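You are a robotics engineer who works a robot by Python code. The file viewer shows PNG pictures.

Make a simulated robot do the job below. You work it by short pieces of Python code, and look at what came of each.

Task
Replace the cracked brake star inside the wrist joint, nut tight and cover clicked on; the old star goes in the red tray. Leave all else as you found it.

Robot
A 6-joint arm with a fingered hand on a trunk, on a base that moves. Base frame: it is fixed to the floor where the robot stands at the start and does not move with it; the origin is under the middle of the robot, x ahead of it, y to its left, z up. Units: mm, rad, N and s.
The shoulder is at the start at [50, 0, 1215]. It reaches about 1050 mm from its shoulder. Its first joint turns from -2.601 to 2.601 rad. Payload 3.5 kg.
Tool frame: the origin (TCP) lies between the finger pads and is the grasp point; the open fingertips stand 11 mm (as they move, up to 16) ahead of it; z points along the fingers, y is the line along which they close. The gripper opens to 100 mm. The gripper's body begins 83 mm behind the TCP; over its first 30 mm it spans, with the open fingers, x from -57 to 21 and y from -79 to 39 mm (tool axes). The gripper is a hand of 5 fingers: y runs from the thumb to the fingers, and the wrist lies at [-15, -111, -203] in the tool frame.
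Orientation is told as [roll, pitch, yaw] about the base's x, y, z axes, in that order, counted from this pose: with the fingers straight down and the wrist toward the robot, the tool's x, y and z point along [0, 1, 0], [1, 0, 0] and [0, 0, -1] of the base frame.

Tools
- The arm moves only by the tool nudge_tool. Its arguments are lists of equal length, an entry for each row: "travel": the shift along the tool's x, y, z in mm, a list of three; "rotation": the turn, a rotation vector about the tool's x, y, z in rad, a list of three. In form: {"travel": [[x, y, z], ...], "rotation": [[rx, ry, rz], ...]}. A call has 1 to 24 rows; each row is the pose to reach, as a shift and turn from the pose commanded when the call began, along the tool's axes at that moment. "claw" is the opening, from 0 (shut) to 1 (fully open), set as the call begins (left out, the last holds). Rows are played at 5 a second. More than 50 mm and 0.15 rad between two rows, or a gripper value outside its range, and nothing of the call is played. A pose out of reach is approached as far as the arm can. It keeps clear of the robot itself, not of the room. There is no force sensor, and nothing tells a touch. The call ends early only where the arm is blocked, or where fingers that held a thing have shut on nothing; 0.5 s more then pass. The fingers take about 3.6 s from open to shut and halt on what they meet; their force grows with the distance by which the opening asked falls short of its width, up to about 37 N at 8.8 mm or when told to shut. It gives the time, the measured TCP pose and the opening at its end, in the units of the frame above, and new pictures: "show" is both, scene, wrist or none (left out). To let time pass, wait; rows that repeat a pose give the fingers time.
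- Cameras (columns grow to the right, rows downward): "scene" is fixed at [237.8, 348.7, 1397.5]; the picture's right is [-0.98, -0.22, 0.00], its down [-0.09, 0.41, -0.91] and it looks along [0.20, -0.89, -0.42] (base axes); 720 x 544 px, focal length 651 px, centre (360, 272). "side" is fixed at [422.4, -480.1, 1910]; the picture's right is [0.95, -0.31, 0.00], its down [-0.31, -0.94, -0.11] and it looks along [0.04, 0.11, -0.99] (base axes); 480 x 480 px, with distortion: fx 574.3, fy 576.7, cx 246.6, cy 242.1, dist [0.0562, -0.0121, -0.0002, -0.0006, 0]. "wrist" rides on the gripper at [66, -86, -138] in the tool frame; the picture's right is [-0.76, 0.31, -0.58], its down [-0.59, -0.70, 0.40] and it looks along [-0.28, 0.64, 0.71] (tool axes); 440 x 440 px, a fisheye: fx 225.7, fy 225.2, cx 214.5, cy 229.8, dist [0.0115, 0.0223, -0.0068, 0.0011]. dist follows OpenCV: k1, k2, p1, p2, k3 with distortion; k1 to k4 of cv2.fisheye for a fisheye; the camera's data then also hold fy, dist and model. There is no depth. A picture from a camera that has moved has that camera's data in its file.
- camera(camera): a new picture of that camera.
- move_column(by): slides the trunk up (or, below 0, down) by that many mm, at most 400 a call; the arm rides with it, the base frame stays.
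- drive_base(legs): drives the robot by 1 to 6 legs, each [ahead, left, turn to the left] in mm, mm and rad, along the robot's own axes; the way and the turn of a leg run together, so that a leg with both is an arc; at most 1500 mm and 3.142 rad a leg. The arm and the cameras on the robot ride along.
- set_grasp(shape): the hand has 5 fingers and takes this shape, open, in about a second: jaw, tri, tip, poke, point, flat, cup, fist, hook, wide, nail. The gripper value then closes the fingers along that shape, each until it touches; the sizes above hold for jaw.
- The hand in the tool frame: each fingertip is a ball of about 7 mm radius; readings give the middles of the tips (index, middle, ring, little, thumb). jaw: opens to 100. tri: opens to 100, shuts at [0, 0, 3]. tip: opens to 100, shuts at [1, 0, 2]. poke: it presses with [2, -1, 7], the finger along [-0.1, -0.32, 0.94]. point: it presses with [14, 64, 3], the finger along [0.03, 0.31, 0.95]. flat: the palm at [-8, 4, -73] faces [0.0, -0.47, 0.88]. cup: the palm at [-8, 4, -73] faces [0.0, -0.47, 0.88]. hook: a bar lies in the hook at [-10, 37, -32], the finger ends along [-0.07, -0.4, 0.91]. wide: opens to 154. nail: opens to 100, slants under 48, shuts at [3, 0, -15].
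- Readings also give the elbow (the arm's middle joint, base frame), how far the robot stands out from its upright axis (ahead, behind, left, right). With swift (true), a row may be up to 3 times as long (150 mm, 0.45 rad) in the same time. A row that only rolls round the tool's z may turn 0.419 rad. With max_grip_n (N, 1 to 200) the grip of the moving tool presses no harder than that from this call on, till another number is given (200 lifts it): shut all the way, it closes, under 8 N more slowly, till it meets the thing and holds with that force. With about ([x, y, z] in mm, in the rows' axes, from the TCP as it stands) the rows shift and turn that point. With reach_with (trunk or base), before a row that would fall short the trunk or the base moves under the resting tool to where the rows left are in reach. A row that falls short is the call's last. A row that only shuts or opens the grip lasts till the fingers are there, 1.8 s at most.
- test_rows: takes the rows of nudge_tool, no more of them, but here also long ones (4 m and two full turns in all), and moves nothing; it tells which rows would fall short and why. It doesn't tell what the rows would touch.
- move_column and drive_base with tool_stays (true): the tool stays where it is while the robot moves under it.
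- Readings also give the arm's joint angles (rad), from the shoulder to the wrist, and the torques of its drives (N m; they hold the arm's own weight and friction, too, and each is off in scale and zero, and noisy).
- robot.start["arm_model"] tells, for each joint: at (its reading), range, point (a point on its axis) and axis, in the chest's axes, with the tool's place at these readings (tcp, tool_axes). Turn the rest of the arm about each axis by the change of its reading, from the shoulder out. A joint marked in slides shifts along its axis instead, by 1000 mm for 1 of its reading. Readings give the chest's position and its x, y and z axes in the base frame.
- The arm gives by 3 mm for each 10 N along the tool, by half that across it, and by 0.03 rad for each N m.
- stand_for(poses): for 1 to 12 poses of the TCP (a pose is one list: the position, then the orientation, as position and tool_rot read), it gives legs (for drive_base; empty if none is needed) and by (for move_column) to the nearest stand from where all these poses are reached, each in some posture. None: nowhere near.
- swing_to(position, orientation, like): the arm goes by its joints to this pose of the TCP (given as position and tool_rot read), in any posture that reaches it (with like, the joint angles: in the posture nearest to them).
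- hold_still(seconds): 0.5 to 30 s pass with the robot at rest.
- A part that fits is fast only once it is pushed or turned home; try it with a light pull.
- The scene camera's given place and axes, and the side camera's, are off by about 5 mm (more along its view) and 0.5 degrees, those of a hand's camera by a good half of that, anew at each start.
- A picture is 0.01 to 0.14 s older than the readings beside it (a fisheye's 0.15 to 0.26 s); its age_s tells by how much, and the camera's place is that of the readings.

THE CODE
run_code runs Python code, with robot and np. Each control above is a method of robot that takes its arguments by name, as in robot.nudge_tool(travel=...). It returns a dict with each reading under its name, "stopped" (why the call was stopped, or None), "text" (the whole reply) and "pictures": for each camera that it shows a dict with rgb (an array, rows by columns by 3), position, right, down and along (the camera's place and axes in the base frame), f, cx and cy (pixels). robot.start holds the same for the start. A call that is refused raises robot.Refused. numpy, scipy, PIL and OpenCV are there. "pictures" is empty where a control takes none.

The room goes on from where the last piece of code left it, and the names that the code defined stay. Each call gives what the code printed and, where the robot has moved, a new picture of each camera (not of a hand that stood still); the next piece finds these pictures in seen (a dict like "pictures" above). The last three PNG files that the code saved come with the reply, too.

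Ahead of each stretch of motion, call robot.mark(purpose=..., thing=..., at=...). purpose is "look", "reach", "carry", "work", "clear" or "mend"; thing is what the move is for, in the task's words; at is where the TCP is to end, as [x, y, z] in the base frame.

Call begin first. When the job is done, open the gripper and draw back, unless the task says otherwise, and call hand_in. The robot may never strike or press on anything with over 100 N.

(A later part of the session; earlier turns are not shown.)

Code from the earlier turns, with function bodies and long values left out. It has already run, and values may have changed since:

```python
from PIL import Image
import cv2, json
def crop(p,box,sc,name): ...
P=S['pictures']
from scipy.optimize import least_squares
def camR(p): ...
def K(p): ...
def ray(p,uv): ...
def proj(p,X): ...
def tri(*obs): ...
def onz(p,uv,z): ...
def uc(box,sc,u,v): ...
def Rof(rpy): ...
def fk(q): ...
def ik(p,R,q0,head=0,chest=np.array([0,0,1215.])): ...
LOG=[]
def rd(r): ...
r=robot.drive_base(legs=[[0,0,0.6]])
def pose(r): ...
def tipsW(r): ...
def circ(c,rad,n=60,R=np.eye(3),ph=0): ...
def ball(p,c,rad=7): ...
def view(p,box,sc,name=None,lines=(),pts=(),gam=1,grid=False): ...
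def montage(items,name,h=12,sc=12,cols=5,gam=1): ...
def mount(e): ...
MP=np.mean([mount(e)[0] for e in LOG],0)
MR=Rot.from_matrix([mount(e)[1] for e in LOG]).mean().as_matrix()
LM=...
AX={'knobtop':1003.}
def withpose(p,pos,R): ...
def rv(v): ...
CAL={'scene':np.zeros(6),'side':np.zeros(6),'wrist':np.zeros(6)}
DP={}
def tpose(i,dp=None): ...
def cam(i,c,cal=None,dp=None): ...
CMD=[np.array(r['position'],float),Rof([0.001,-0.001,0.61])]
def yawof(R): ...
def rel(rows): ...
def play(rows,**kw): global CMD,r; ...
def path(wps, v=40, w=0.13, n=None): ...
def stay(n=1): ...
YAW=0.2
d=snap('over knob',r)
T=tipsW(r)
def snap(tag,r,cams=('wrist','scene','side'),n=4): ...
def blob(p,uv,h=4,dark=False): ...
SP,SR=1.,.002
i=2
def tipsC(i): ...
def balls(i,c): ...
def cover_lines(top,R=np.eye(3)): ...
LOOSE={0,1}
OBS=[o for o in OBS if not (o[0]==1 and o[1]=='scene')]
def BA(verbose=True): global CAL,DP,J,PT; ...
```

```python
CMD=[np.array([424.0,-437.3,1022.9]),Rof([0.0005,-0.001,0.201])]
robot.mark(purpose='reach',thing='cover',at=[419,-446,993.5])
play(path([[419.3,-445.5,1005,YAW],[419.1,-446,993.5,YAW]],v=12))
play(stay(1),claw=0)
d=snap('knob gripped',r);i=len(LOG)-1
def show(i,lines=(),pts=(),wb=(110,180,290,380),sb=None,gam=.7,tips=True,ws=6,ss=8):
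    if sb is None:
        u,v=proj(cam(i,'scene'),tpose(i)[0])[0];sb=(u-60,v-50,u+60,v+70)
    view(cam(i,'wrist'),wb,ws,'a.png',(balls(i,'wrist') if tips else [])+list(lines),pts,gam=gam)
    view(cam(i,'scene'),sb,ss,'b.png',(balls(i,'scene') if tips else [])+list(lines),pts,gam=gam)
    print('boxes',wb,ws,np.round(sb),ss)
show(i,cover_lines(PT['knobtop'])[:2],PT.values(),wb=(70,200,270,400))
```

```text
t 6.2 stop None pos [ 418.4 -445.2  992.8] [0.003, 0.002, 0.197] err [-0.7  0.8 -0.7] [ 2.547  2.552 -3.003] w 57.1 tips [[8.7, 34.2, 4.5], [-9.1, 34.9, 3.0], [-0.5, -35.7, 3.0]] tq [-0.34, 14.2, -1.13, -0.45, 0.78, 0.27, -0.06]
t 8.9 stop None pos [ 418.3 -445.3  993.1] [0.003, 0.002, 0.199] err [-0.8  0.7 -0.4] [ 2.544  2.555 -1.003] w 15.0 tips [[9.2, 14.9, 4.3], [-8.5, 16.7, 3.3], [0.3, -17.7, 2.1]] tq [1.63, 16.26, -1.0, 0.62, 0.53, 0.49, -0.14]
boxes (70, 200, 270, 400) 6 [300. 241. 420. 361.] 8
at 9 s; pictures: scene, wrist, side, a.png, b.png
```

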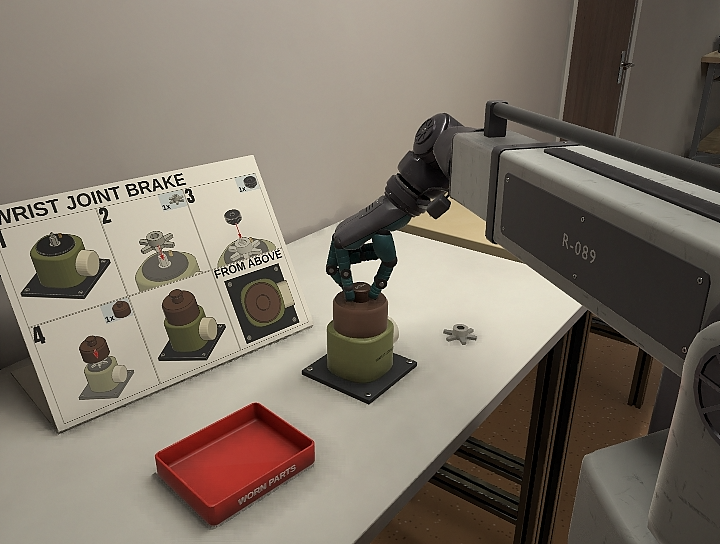

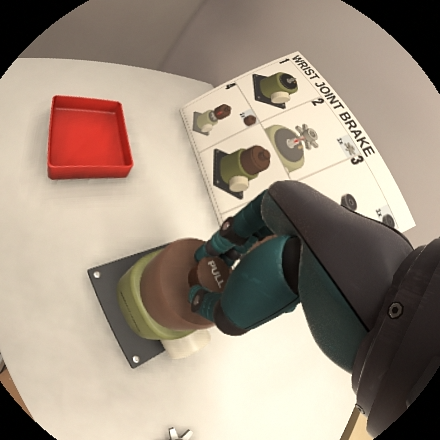

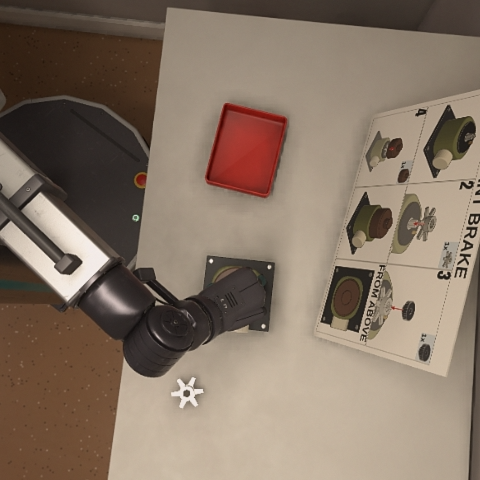

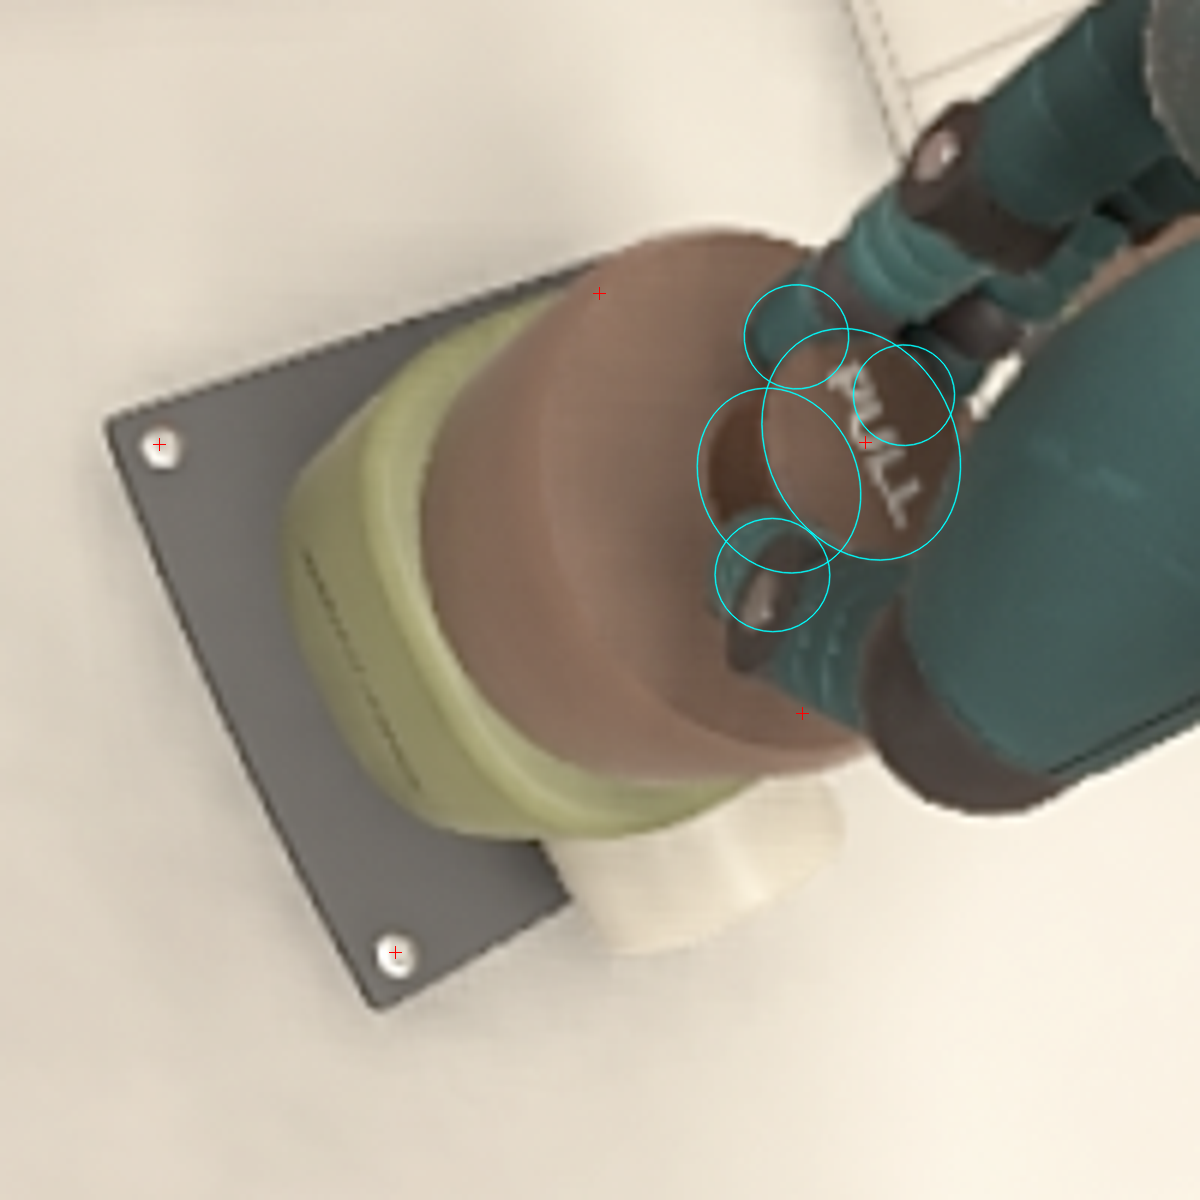

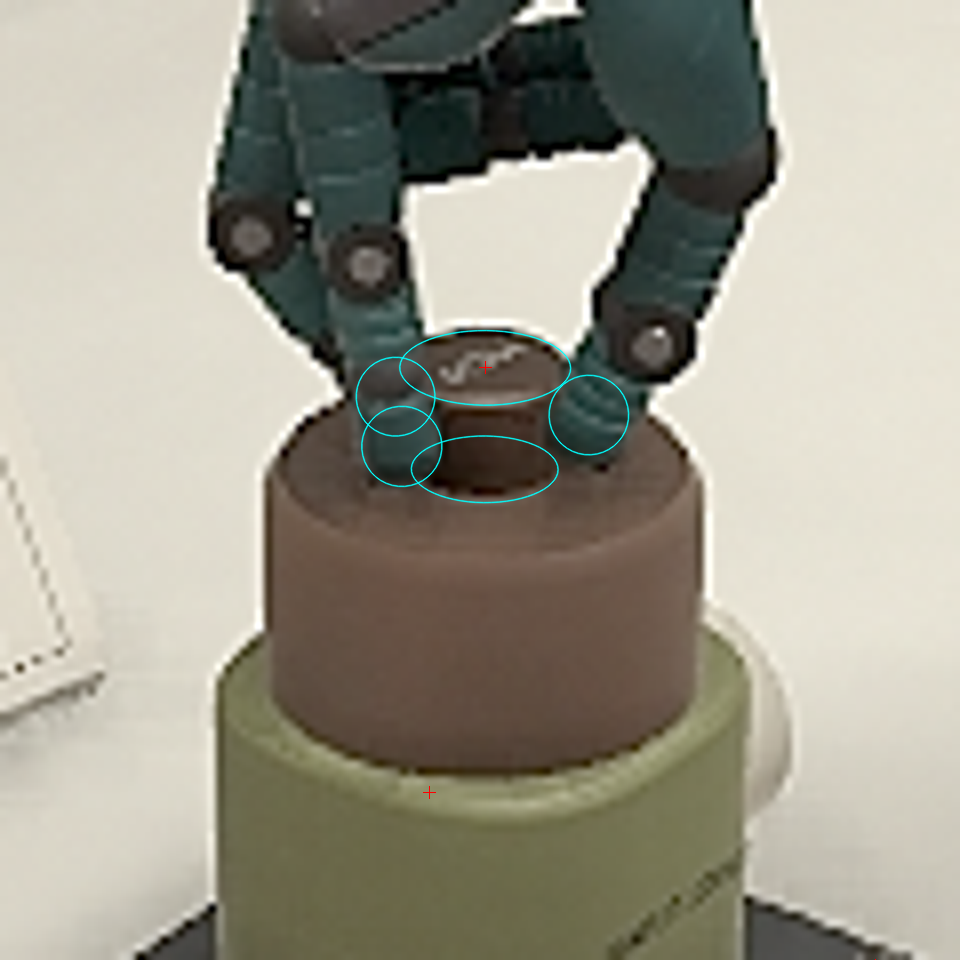

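```python
def addscrews(i,ks=('screwA','screwC'),h=5):
    for k in ks:
        u=proj(cam(i,'wrist'),PT[k])[0];b=blob(LOG[i]['wrist'],u,h);OBS.append((i,'wrist',k,b,.3));print(i,k,b,b-u)
addscrews(3);OBS.append((3,'wrist','knobtop',uc((70,200),6,865,444),.5))
robot.mark(purpose='work',thing='cover',at=[419,-446,1053])
play([(np.array([419.1,-446,993.5+z]),Rof([0,0,YAW])) for z in (2,5,8,12,17,24,33,44,54,60)])
d=snap('cover up',r);i=len(LOG)-1
def carried(i,i0,X):
    p0,Ra=tpose(i0);p,R=tpose(i);return p+R@Ra.T@(X-p0)
def cover_lines(top,R=np.eye(3)): return [circ(top-R@[0,0,h],q,R=R) for h,q in ((0,15),(18.5,12.5),(21,38.5),(61,38.5))]
show(i,cover_lines(carried(i,3,PT['knobtop'])),PT.values(),wb=(70,200,270,400),sb=(300,215,420,355),ss=7)
```

```text
3 screwA [ 96.315 274.408] [0.233 0.887]
3 screwC [135.32  358.987] [-0.014  0.868]
t 11.4 stop None pos [ 419.1 -445.6 1053.3] [0.005, 0.004, 0.197] err [ 0.   0.4 -0.2] [ 4.113  4.907 -3.01 ] w 4.7 tips [[9.4, 4.6, 0.6], [-9.6, 22.3, 5.8], [-5.8, -11.8, 1.4]] tq [-0.49, 14.84, -1.22, 2.82, 0.8, 0.25, -0.08]
boxes (70, 200, 270, 400) 6 [300 215 420 355] 7
at 11 s; pictures: scene, wrist, side, a.png, b.png
```

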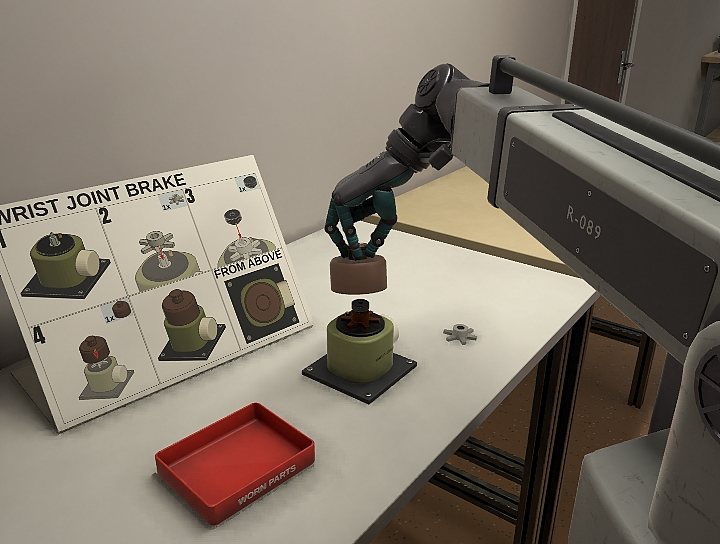

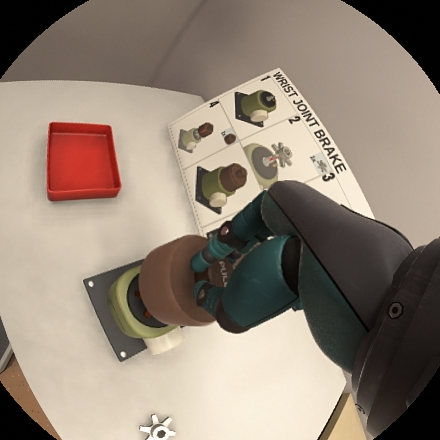

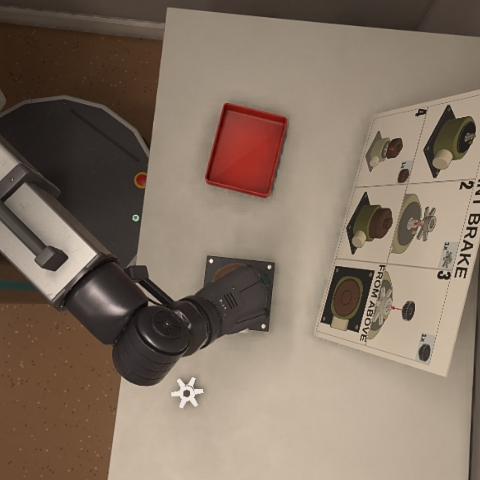

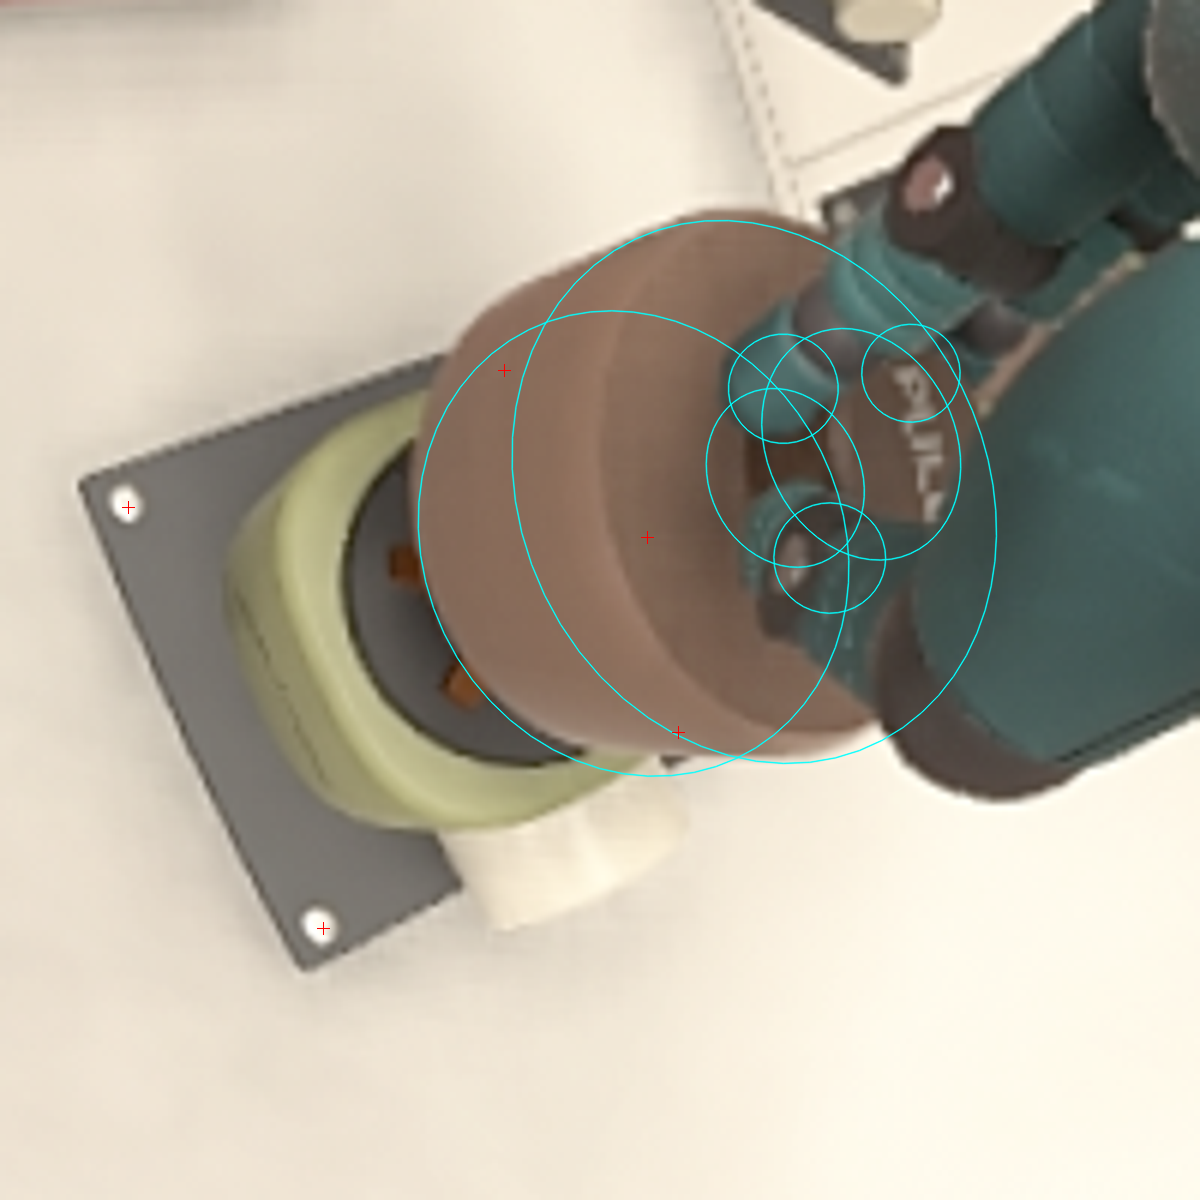

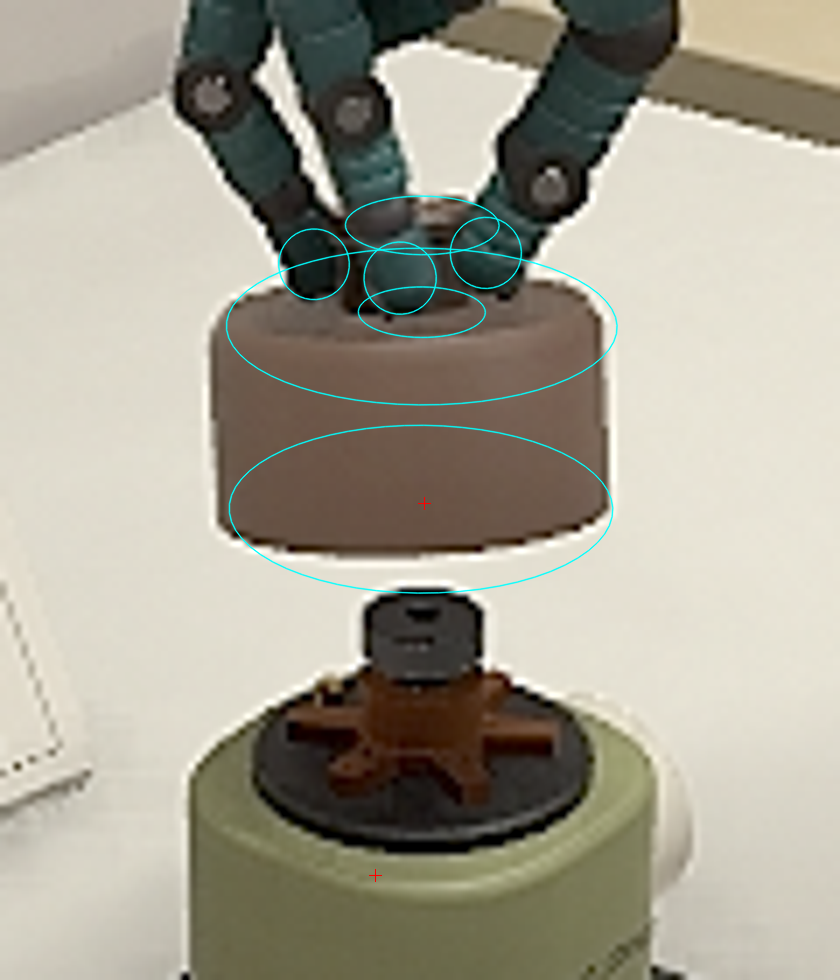

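```python
addscrews(4);BA(False);print(J)
def hull(p,rings):
    u=proj(p,np.vstack(rings)).astype(np.float32);return cv2.convexHull(u).reshape(-1,2).astype(float)
def sdist(H,pts):
    e=np.roll(H,-1,0)-H;n=np.stack([e[:,1],-e[:,0]],1);n/=np.linalg.norm(n,axis=1)[:,None]+1e-12
    if ((H.mean(0)-H)*n).sum(1).mean()>0:n=-n
    return (np.array(pts)@n.T-(H*n).sum(1)).max(1)
def hull(p,rings):
    u=proj(p,np.vstack(rings));ix=cv2.convexHull(u.astype(np.float32),returnPoints=False).ravel();return u[ix]
def U(box,sc,L): return np.array([uc(box,sc,*a) for a in L])
def cov(top,R,dim): 
    rad,h0,h1,ch=dim;return [circ(top-R@[0,0,h],q,90,R=R) for h,q in ((h0,rad-ch),(h0+ch,rad),(h1,rad))]
sil3=[(cam(2,'scene'),U((290,200),7,[(302,720),(303,800),(306,880),(350,935),(420,959),(490,966),(580,955),(650,925),(680,870),(684,720),(660,665),(600,630),(380,635),(325,668)])),
(cam(3,'wrist'),U((70,200),6,[(720,228),(640,243),(560,290),(490,355),(435,445),(420,520),(445,630),(520,725),(620,772),(760,775),(850,755),(800,244)]))]
s=least_squares(lambda x:np.concatenate([sdist(hull(p,cov(PT['knobtop'],np.eye(3),x)),u) for p,u in sil3]),[38.5,18.5,61,2]);CD=s.x;print(CD,s.fun)
sil4=[(cam(4,'scene'),U((300,215),7,[(211,345),(213,430),(218,520),(260,545),(330,555),(400,555),(480,548),(560,533),(608,505),(605,420),(601,325),(570,288),(240,303)])),
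(cam(4,'wrist'),U((70,200),6,[(730,209),(660,220),(560,268),(480,318),(425,400),(409,480),(430,600),(500,700),(600,745),(700,756),(800,753),(860,735),(810,226)]))]
def fitcover(sil,top0):
    s=least_squares(lambda x:np.concatenate([sdist(hull(p,cov(top0+x[:3],rv([x[3],x[4],0]),CD)),u) for p,u in sil]),np.zeros(5),x_scale=[1,1,1,.02,.02]);print(s.x,s.fun)
    return top0+s.x[:3],rv([s.x[3],s.x[4],0])
top,Rc=fitcover(sil4,carried(4,3,PT['knobtop']))
show(4,cov(top,Rc,CD)+[circ(top,15,R=Rc)],[top],wb=(70,200,270,400),sb=(300,215,420,355),ss=7)
```

```text
4 screwA [ 90.459 283.53 ] [-0.375 -0.417]
4 screwC [122.724 353.919] [-0.576 -0.17 ]
[ 418.856 -445.842   -0.42    52.726  869.821]
[38.499 18.466 60.054  3.568] [ 0.258  0.284  0.101  0.414  0.254  0.194  0.08   0.204  0.048  0.102  0.299  0.192 -0.208  0.049 -0.12  -0.124  1.023  0.434 -0.455 -0.153 -0.476 -0.783
 -0.826  0.584 -0.332 -0.043]
[ 5.712 -5.496 -0.561  0.209  0.092] [ 0.295  0.608  0.528  0.149  0.091 -0.141 -0.345 -0.262  0.101  0.036 -0.107  0.002 -0.118 -0.438  0.942  0.187 -0.587 -0.105  0.215  0.305  0.117 -0.632
  0.892  0.424 -0.003 -0.05 ]
boxes (70, 200, 270, 400) 6 [300 215 420 355] 7
at 11 s; pictures: a.png, b.png
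```

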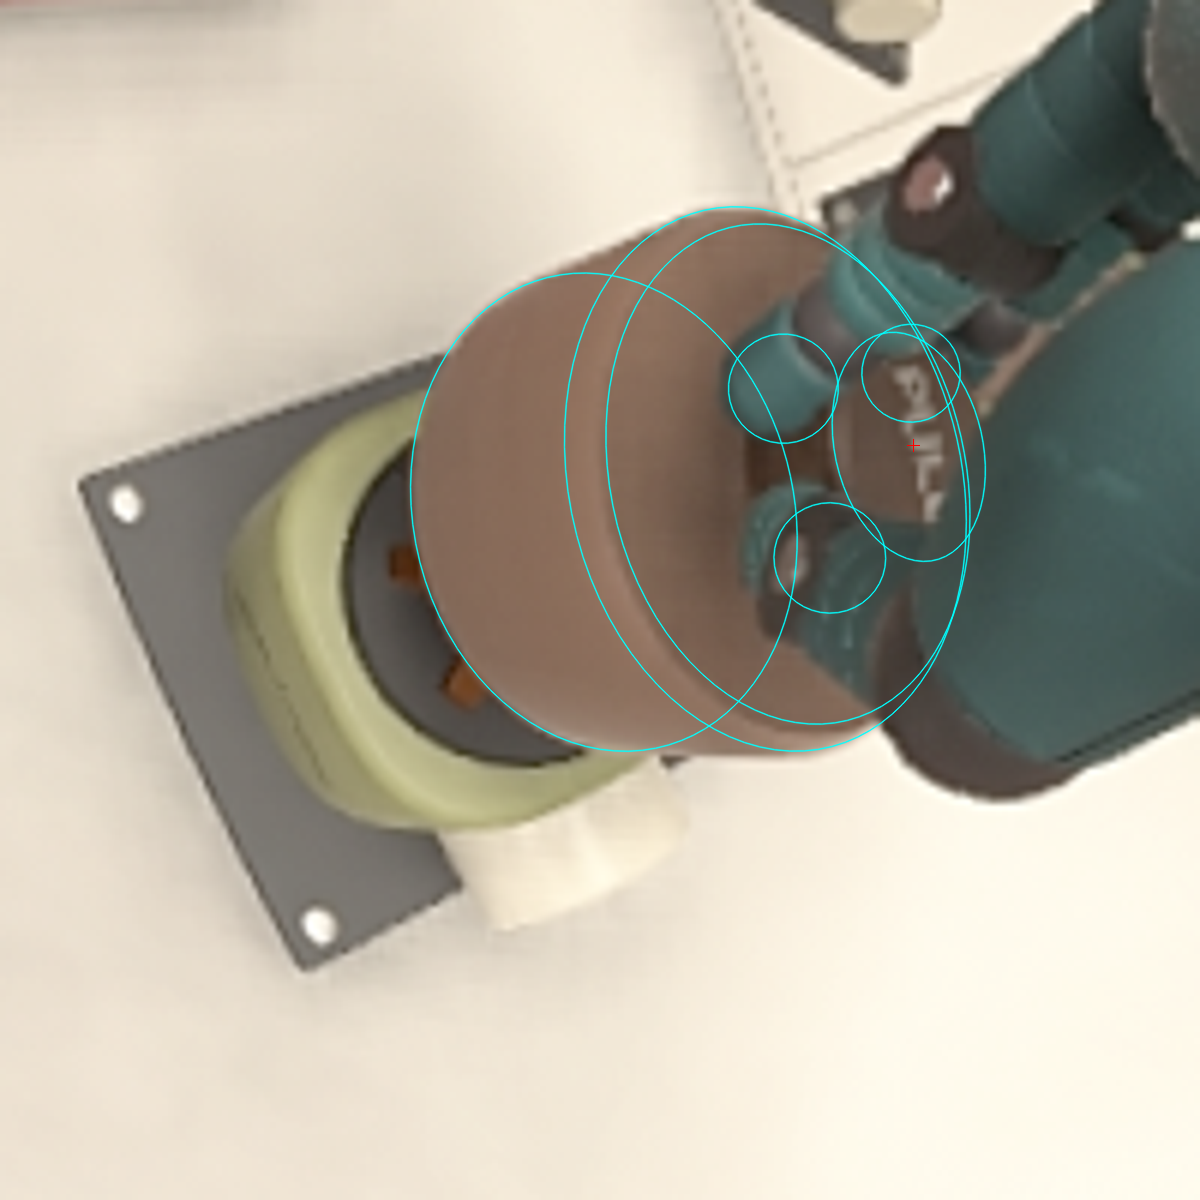

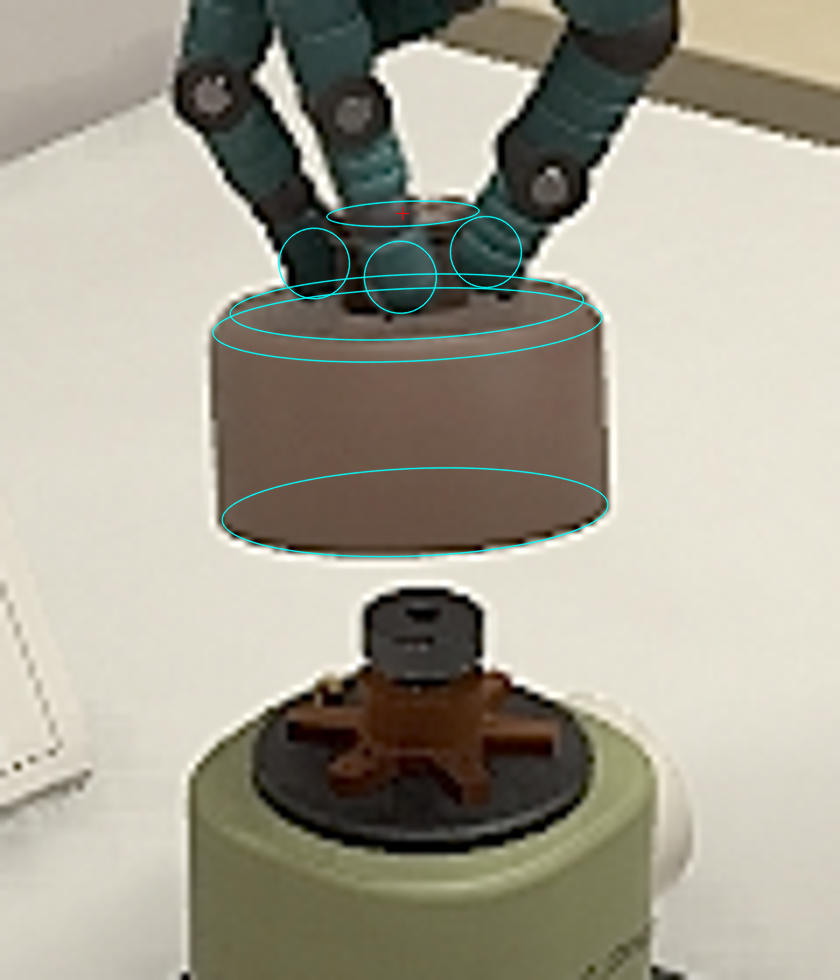

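```python
p4,R4=tpose(4)
Rh=Rc.T@R4; off=Rc.T@(top-p4); e=yawof(Rh)
TBL=860.2
tgt=np.array([372,-672,TBL+60.0+1.0])-off;print(tgt,e)
rows=path([np.r_[408,-520,1050,.35*e+.65*np.array([0,0,YAW])],np.r_[tgt+[6,25,75],e],np.r_[tgt+[0,0,14],e]],v=30)+[(tgt+[0,0,z],Rh) for z in (7,2.5,0)]
print(len(rows),robot.test_rows(**rel(rows))['text'])
robot.mark(purpose='carry',thing='cover',at=tgt.tolist())
play(rows)
d=snap('cover down',r);i=len(LOG)-1
tp=carried(i,4,top);print(tp)
show(i,cov(tp,np.eye(3),CD),[tp],wb=(70,200,270,400))
view(cam(i,'side'),(195,250,280,335),12,'c.png',gam=.6)
```

```text
[ 366.595 -666.831  913.63 ] [-0.219 -0.045  0.202]
14 every row is in reach
fingertips at the last pose, as now bent (base frame): [[369.0, -658.0, 911.0], [390.0, -673.0, 911.0], [347.0, -681.0, 972.0], [350.0, -688.0, 982.0], [357.0, -675.0, 914.0]]
t 14.8 stop stopped in row 14: the held thing left the tool; the commanded pose is now the measured one pos [ 365.4 -667.8  912.7] [-0.217, -0.042, 0.2] err [-1.195 -0.969 -0.93 ] [ 1.108  3.099 -1.78 ] w 0.1 tips [[9.4, 11.6, 2.8], [-8.8, 2.6, 1.6], [2.1, -0.7, 2.3]] tq [-0.36, 18.13, -1.22, -4.03, 0.83, 0.08, 0.08]
time: 14.8
position: [365.4, -667.8, 912.7]
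tool_rot: [-0.217, -0.042, 0.2]
grip_width: 0.1
shape: tri
fingertips: [[9.4, 11.6, 2.8], [-8.8, 2.6, 1.6], [-24.3, -17.0, -42.8], [-34.1, -17.7, -49.1], [2.1, -0.7, 2.3]]
joint angles: [1.894, 1.426, 0.0, 0.246, 0.71, -1.229, -1.73]
joint torques: [-0.36, 18.13, -1.22, -4.03, 0.83, 0.08, 0.08]
elbow: [215.7, -562.8, 1125.3]
joints allow a turn about the tool's z of: [3.84, -1.047]
trunk travel left (down, up): [-710.0, 0.0]
robot x, y, heading: [-0.6, -0.6, 0.61]
stands out: [310.0, 336.0, 319.0, 805.0]
chest position: [-1.7, -1.4, 1215.5]
chest axes: [[0.8195, 0.5731, 0.0023], [-0.5731, 0.8195, 0.0009], [-0.0014, -0.0021, 1.0]]
stopped in row 14: the held thing left the tool; the commanded pose is now the measured one
[ 370.819 -672.987  920.248]
boxes (70, 200, 270, 400) 6 [358. 230. 478. 350.] 8
at 15 s; pictures: scene, wrist, side, a.png, b.png, c.png
```

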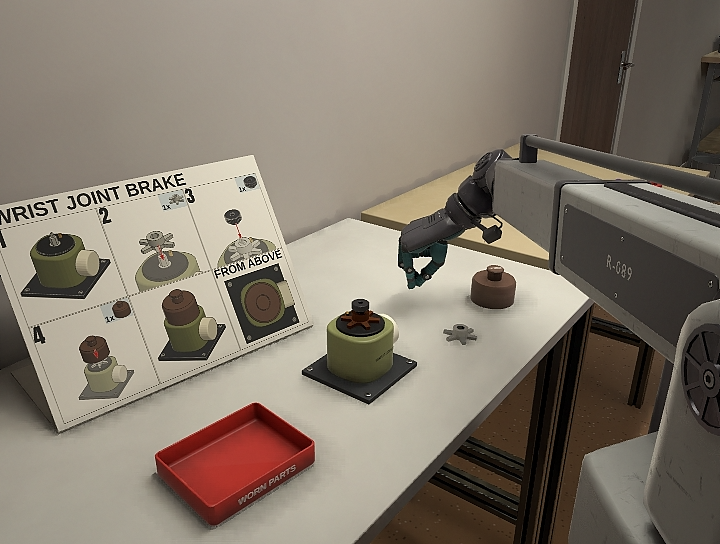

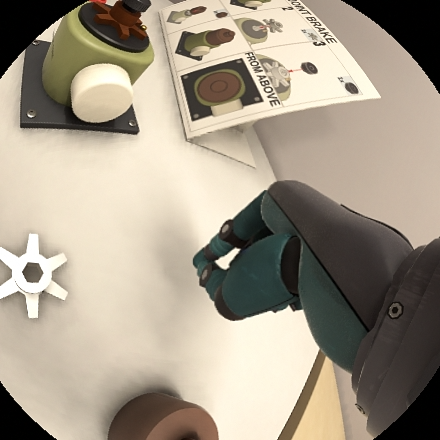

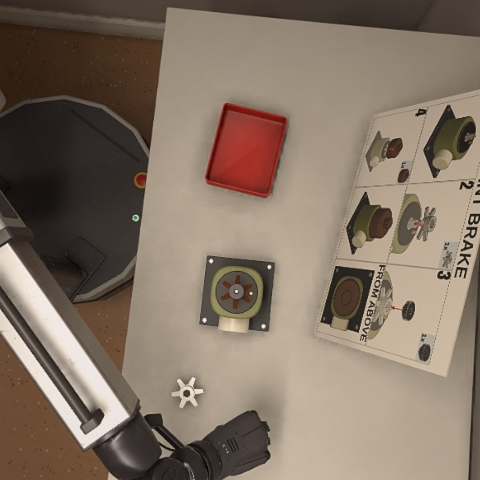

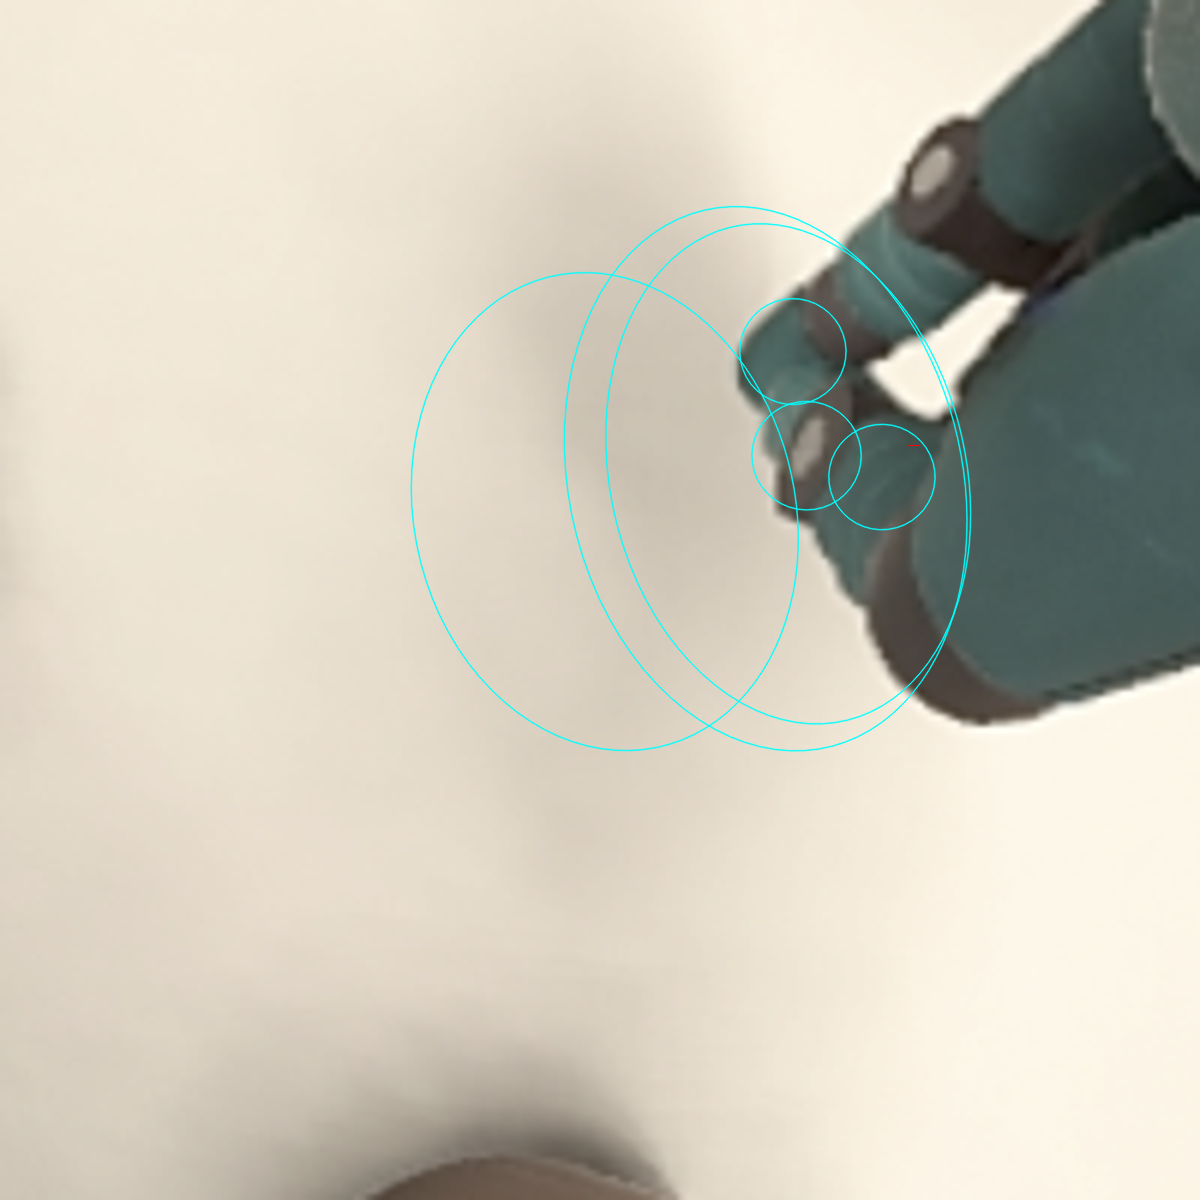

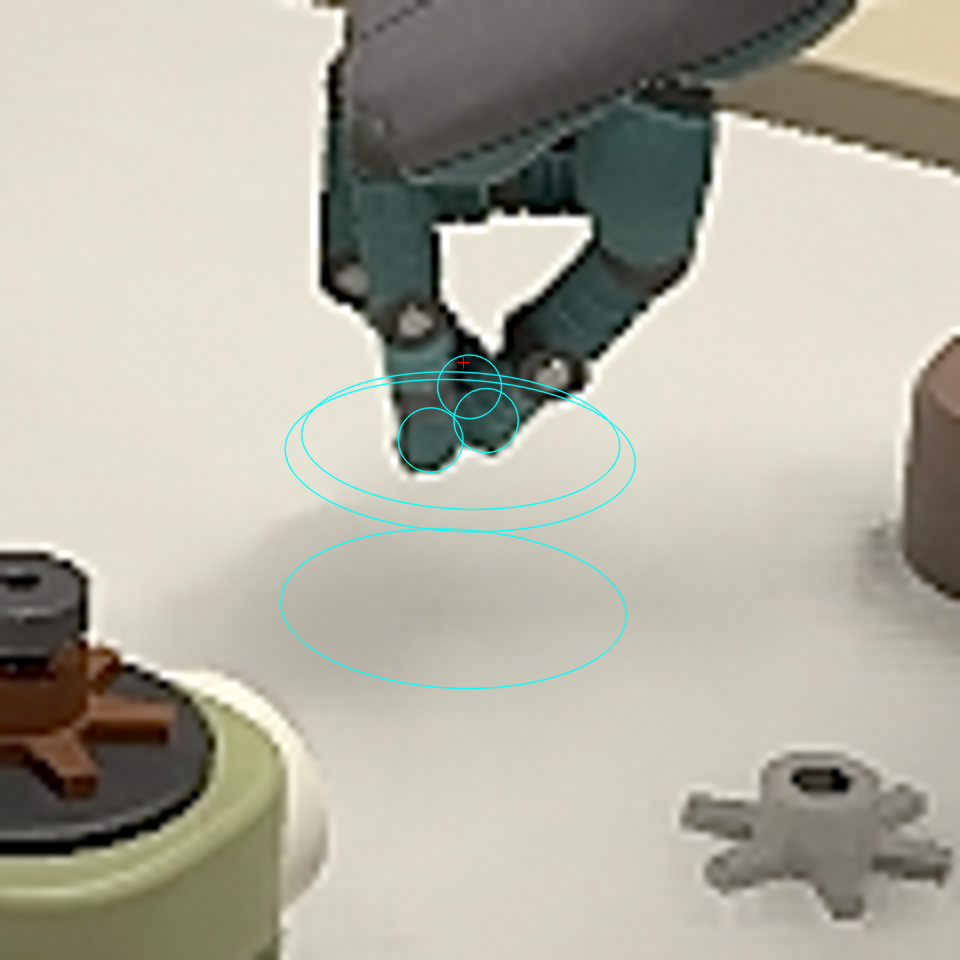

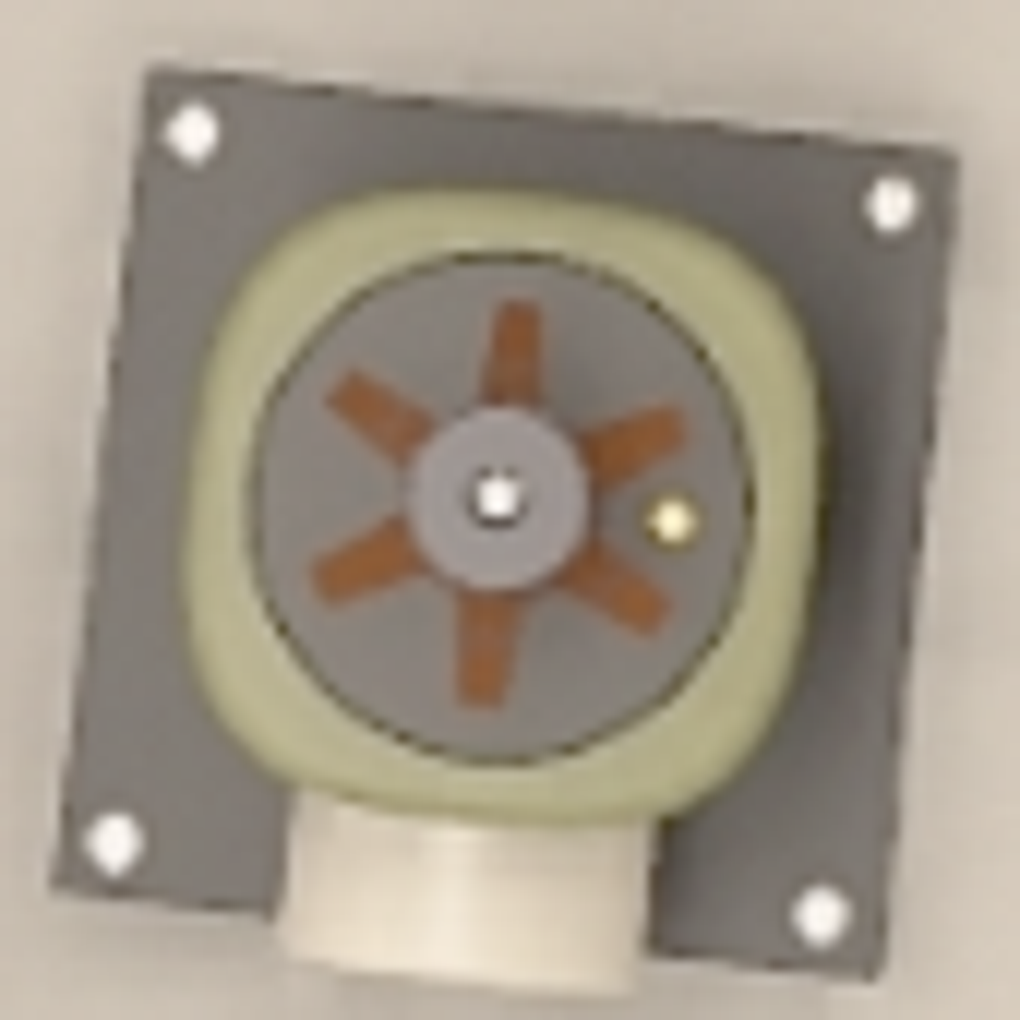

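```python
CMD=list(pose(r))
LOG.pop();d=snap('cover lost',r);i=5
view(cam(5,'wrist'),(10,0,170,140),8,'a.png',[],PT.values(),gam=.6)
view(cam(5,'wrist'),(0,225,80,325),11,'b.png',[],PT.values(),gam=1.6)
A=view(cam(5,'scene'),(325,285,395,345),12,gam=.55);B=view(cam(5,'scene'),(435,255,525,350),8,gam=1)
im=np.zeros((760,1560,3),np.uint8);im[:720,:840]=A;im[:,840:]=B;Image.fromarray(im).save('c.png')
print(np.abs(seen['scene']['rgb'].astype(int)-d['scene']['rgb'])[255:315,465:525].max())
```

```text
4
at 15 s; pictures: a.png, b.png, c.png
```

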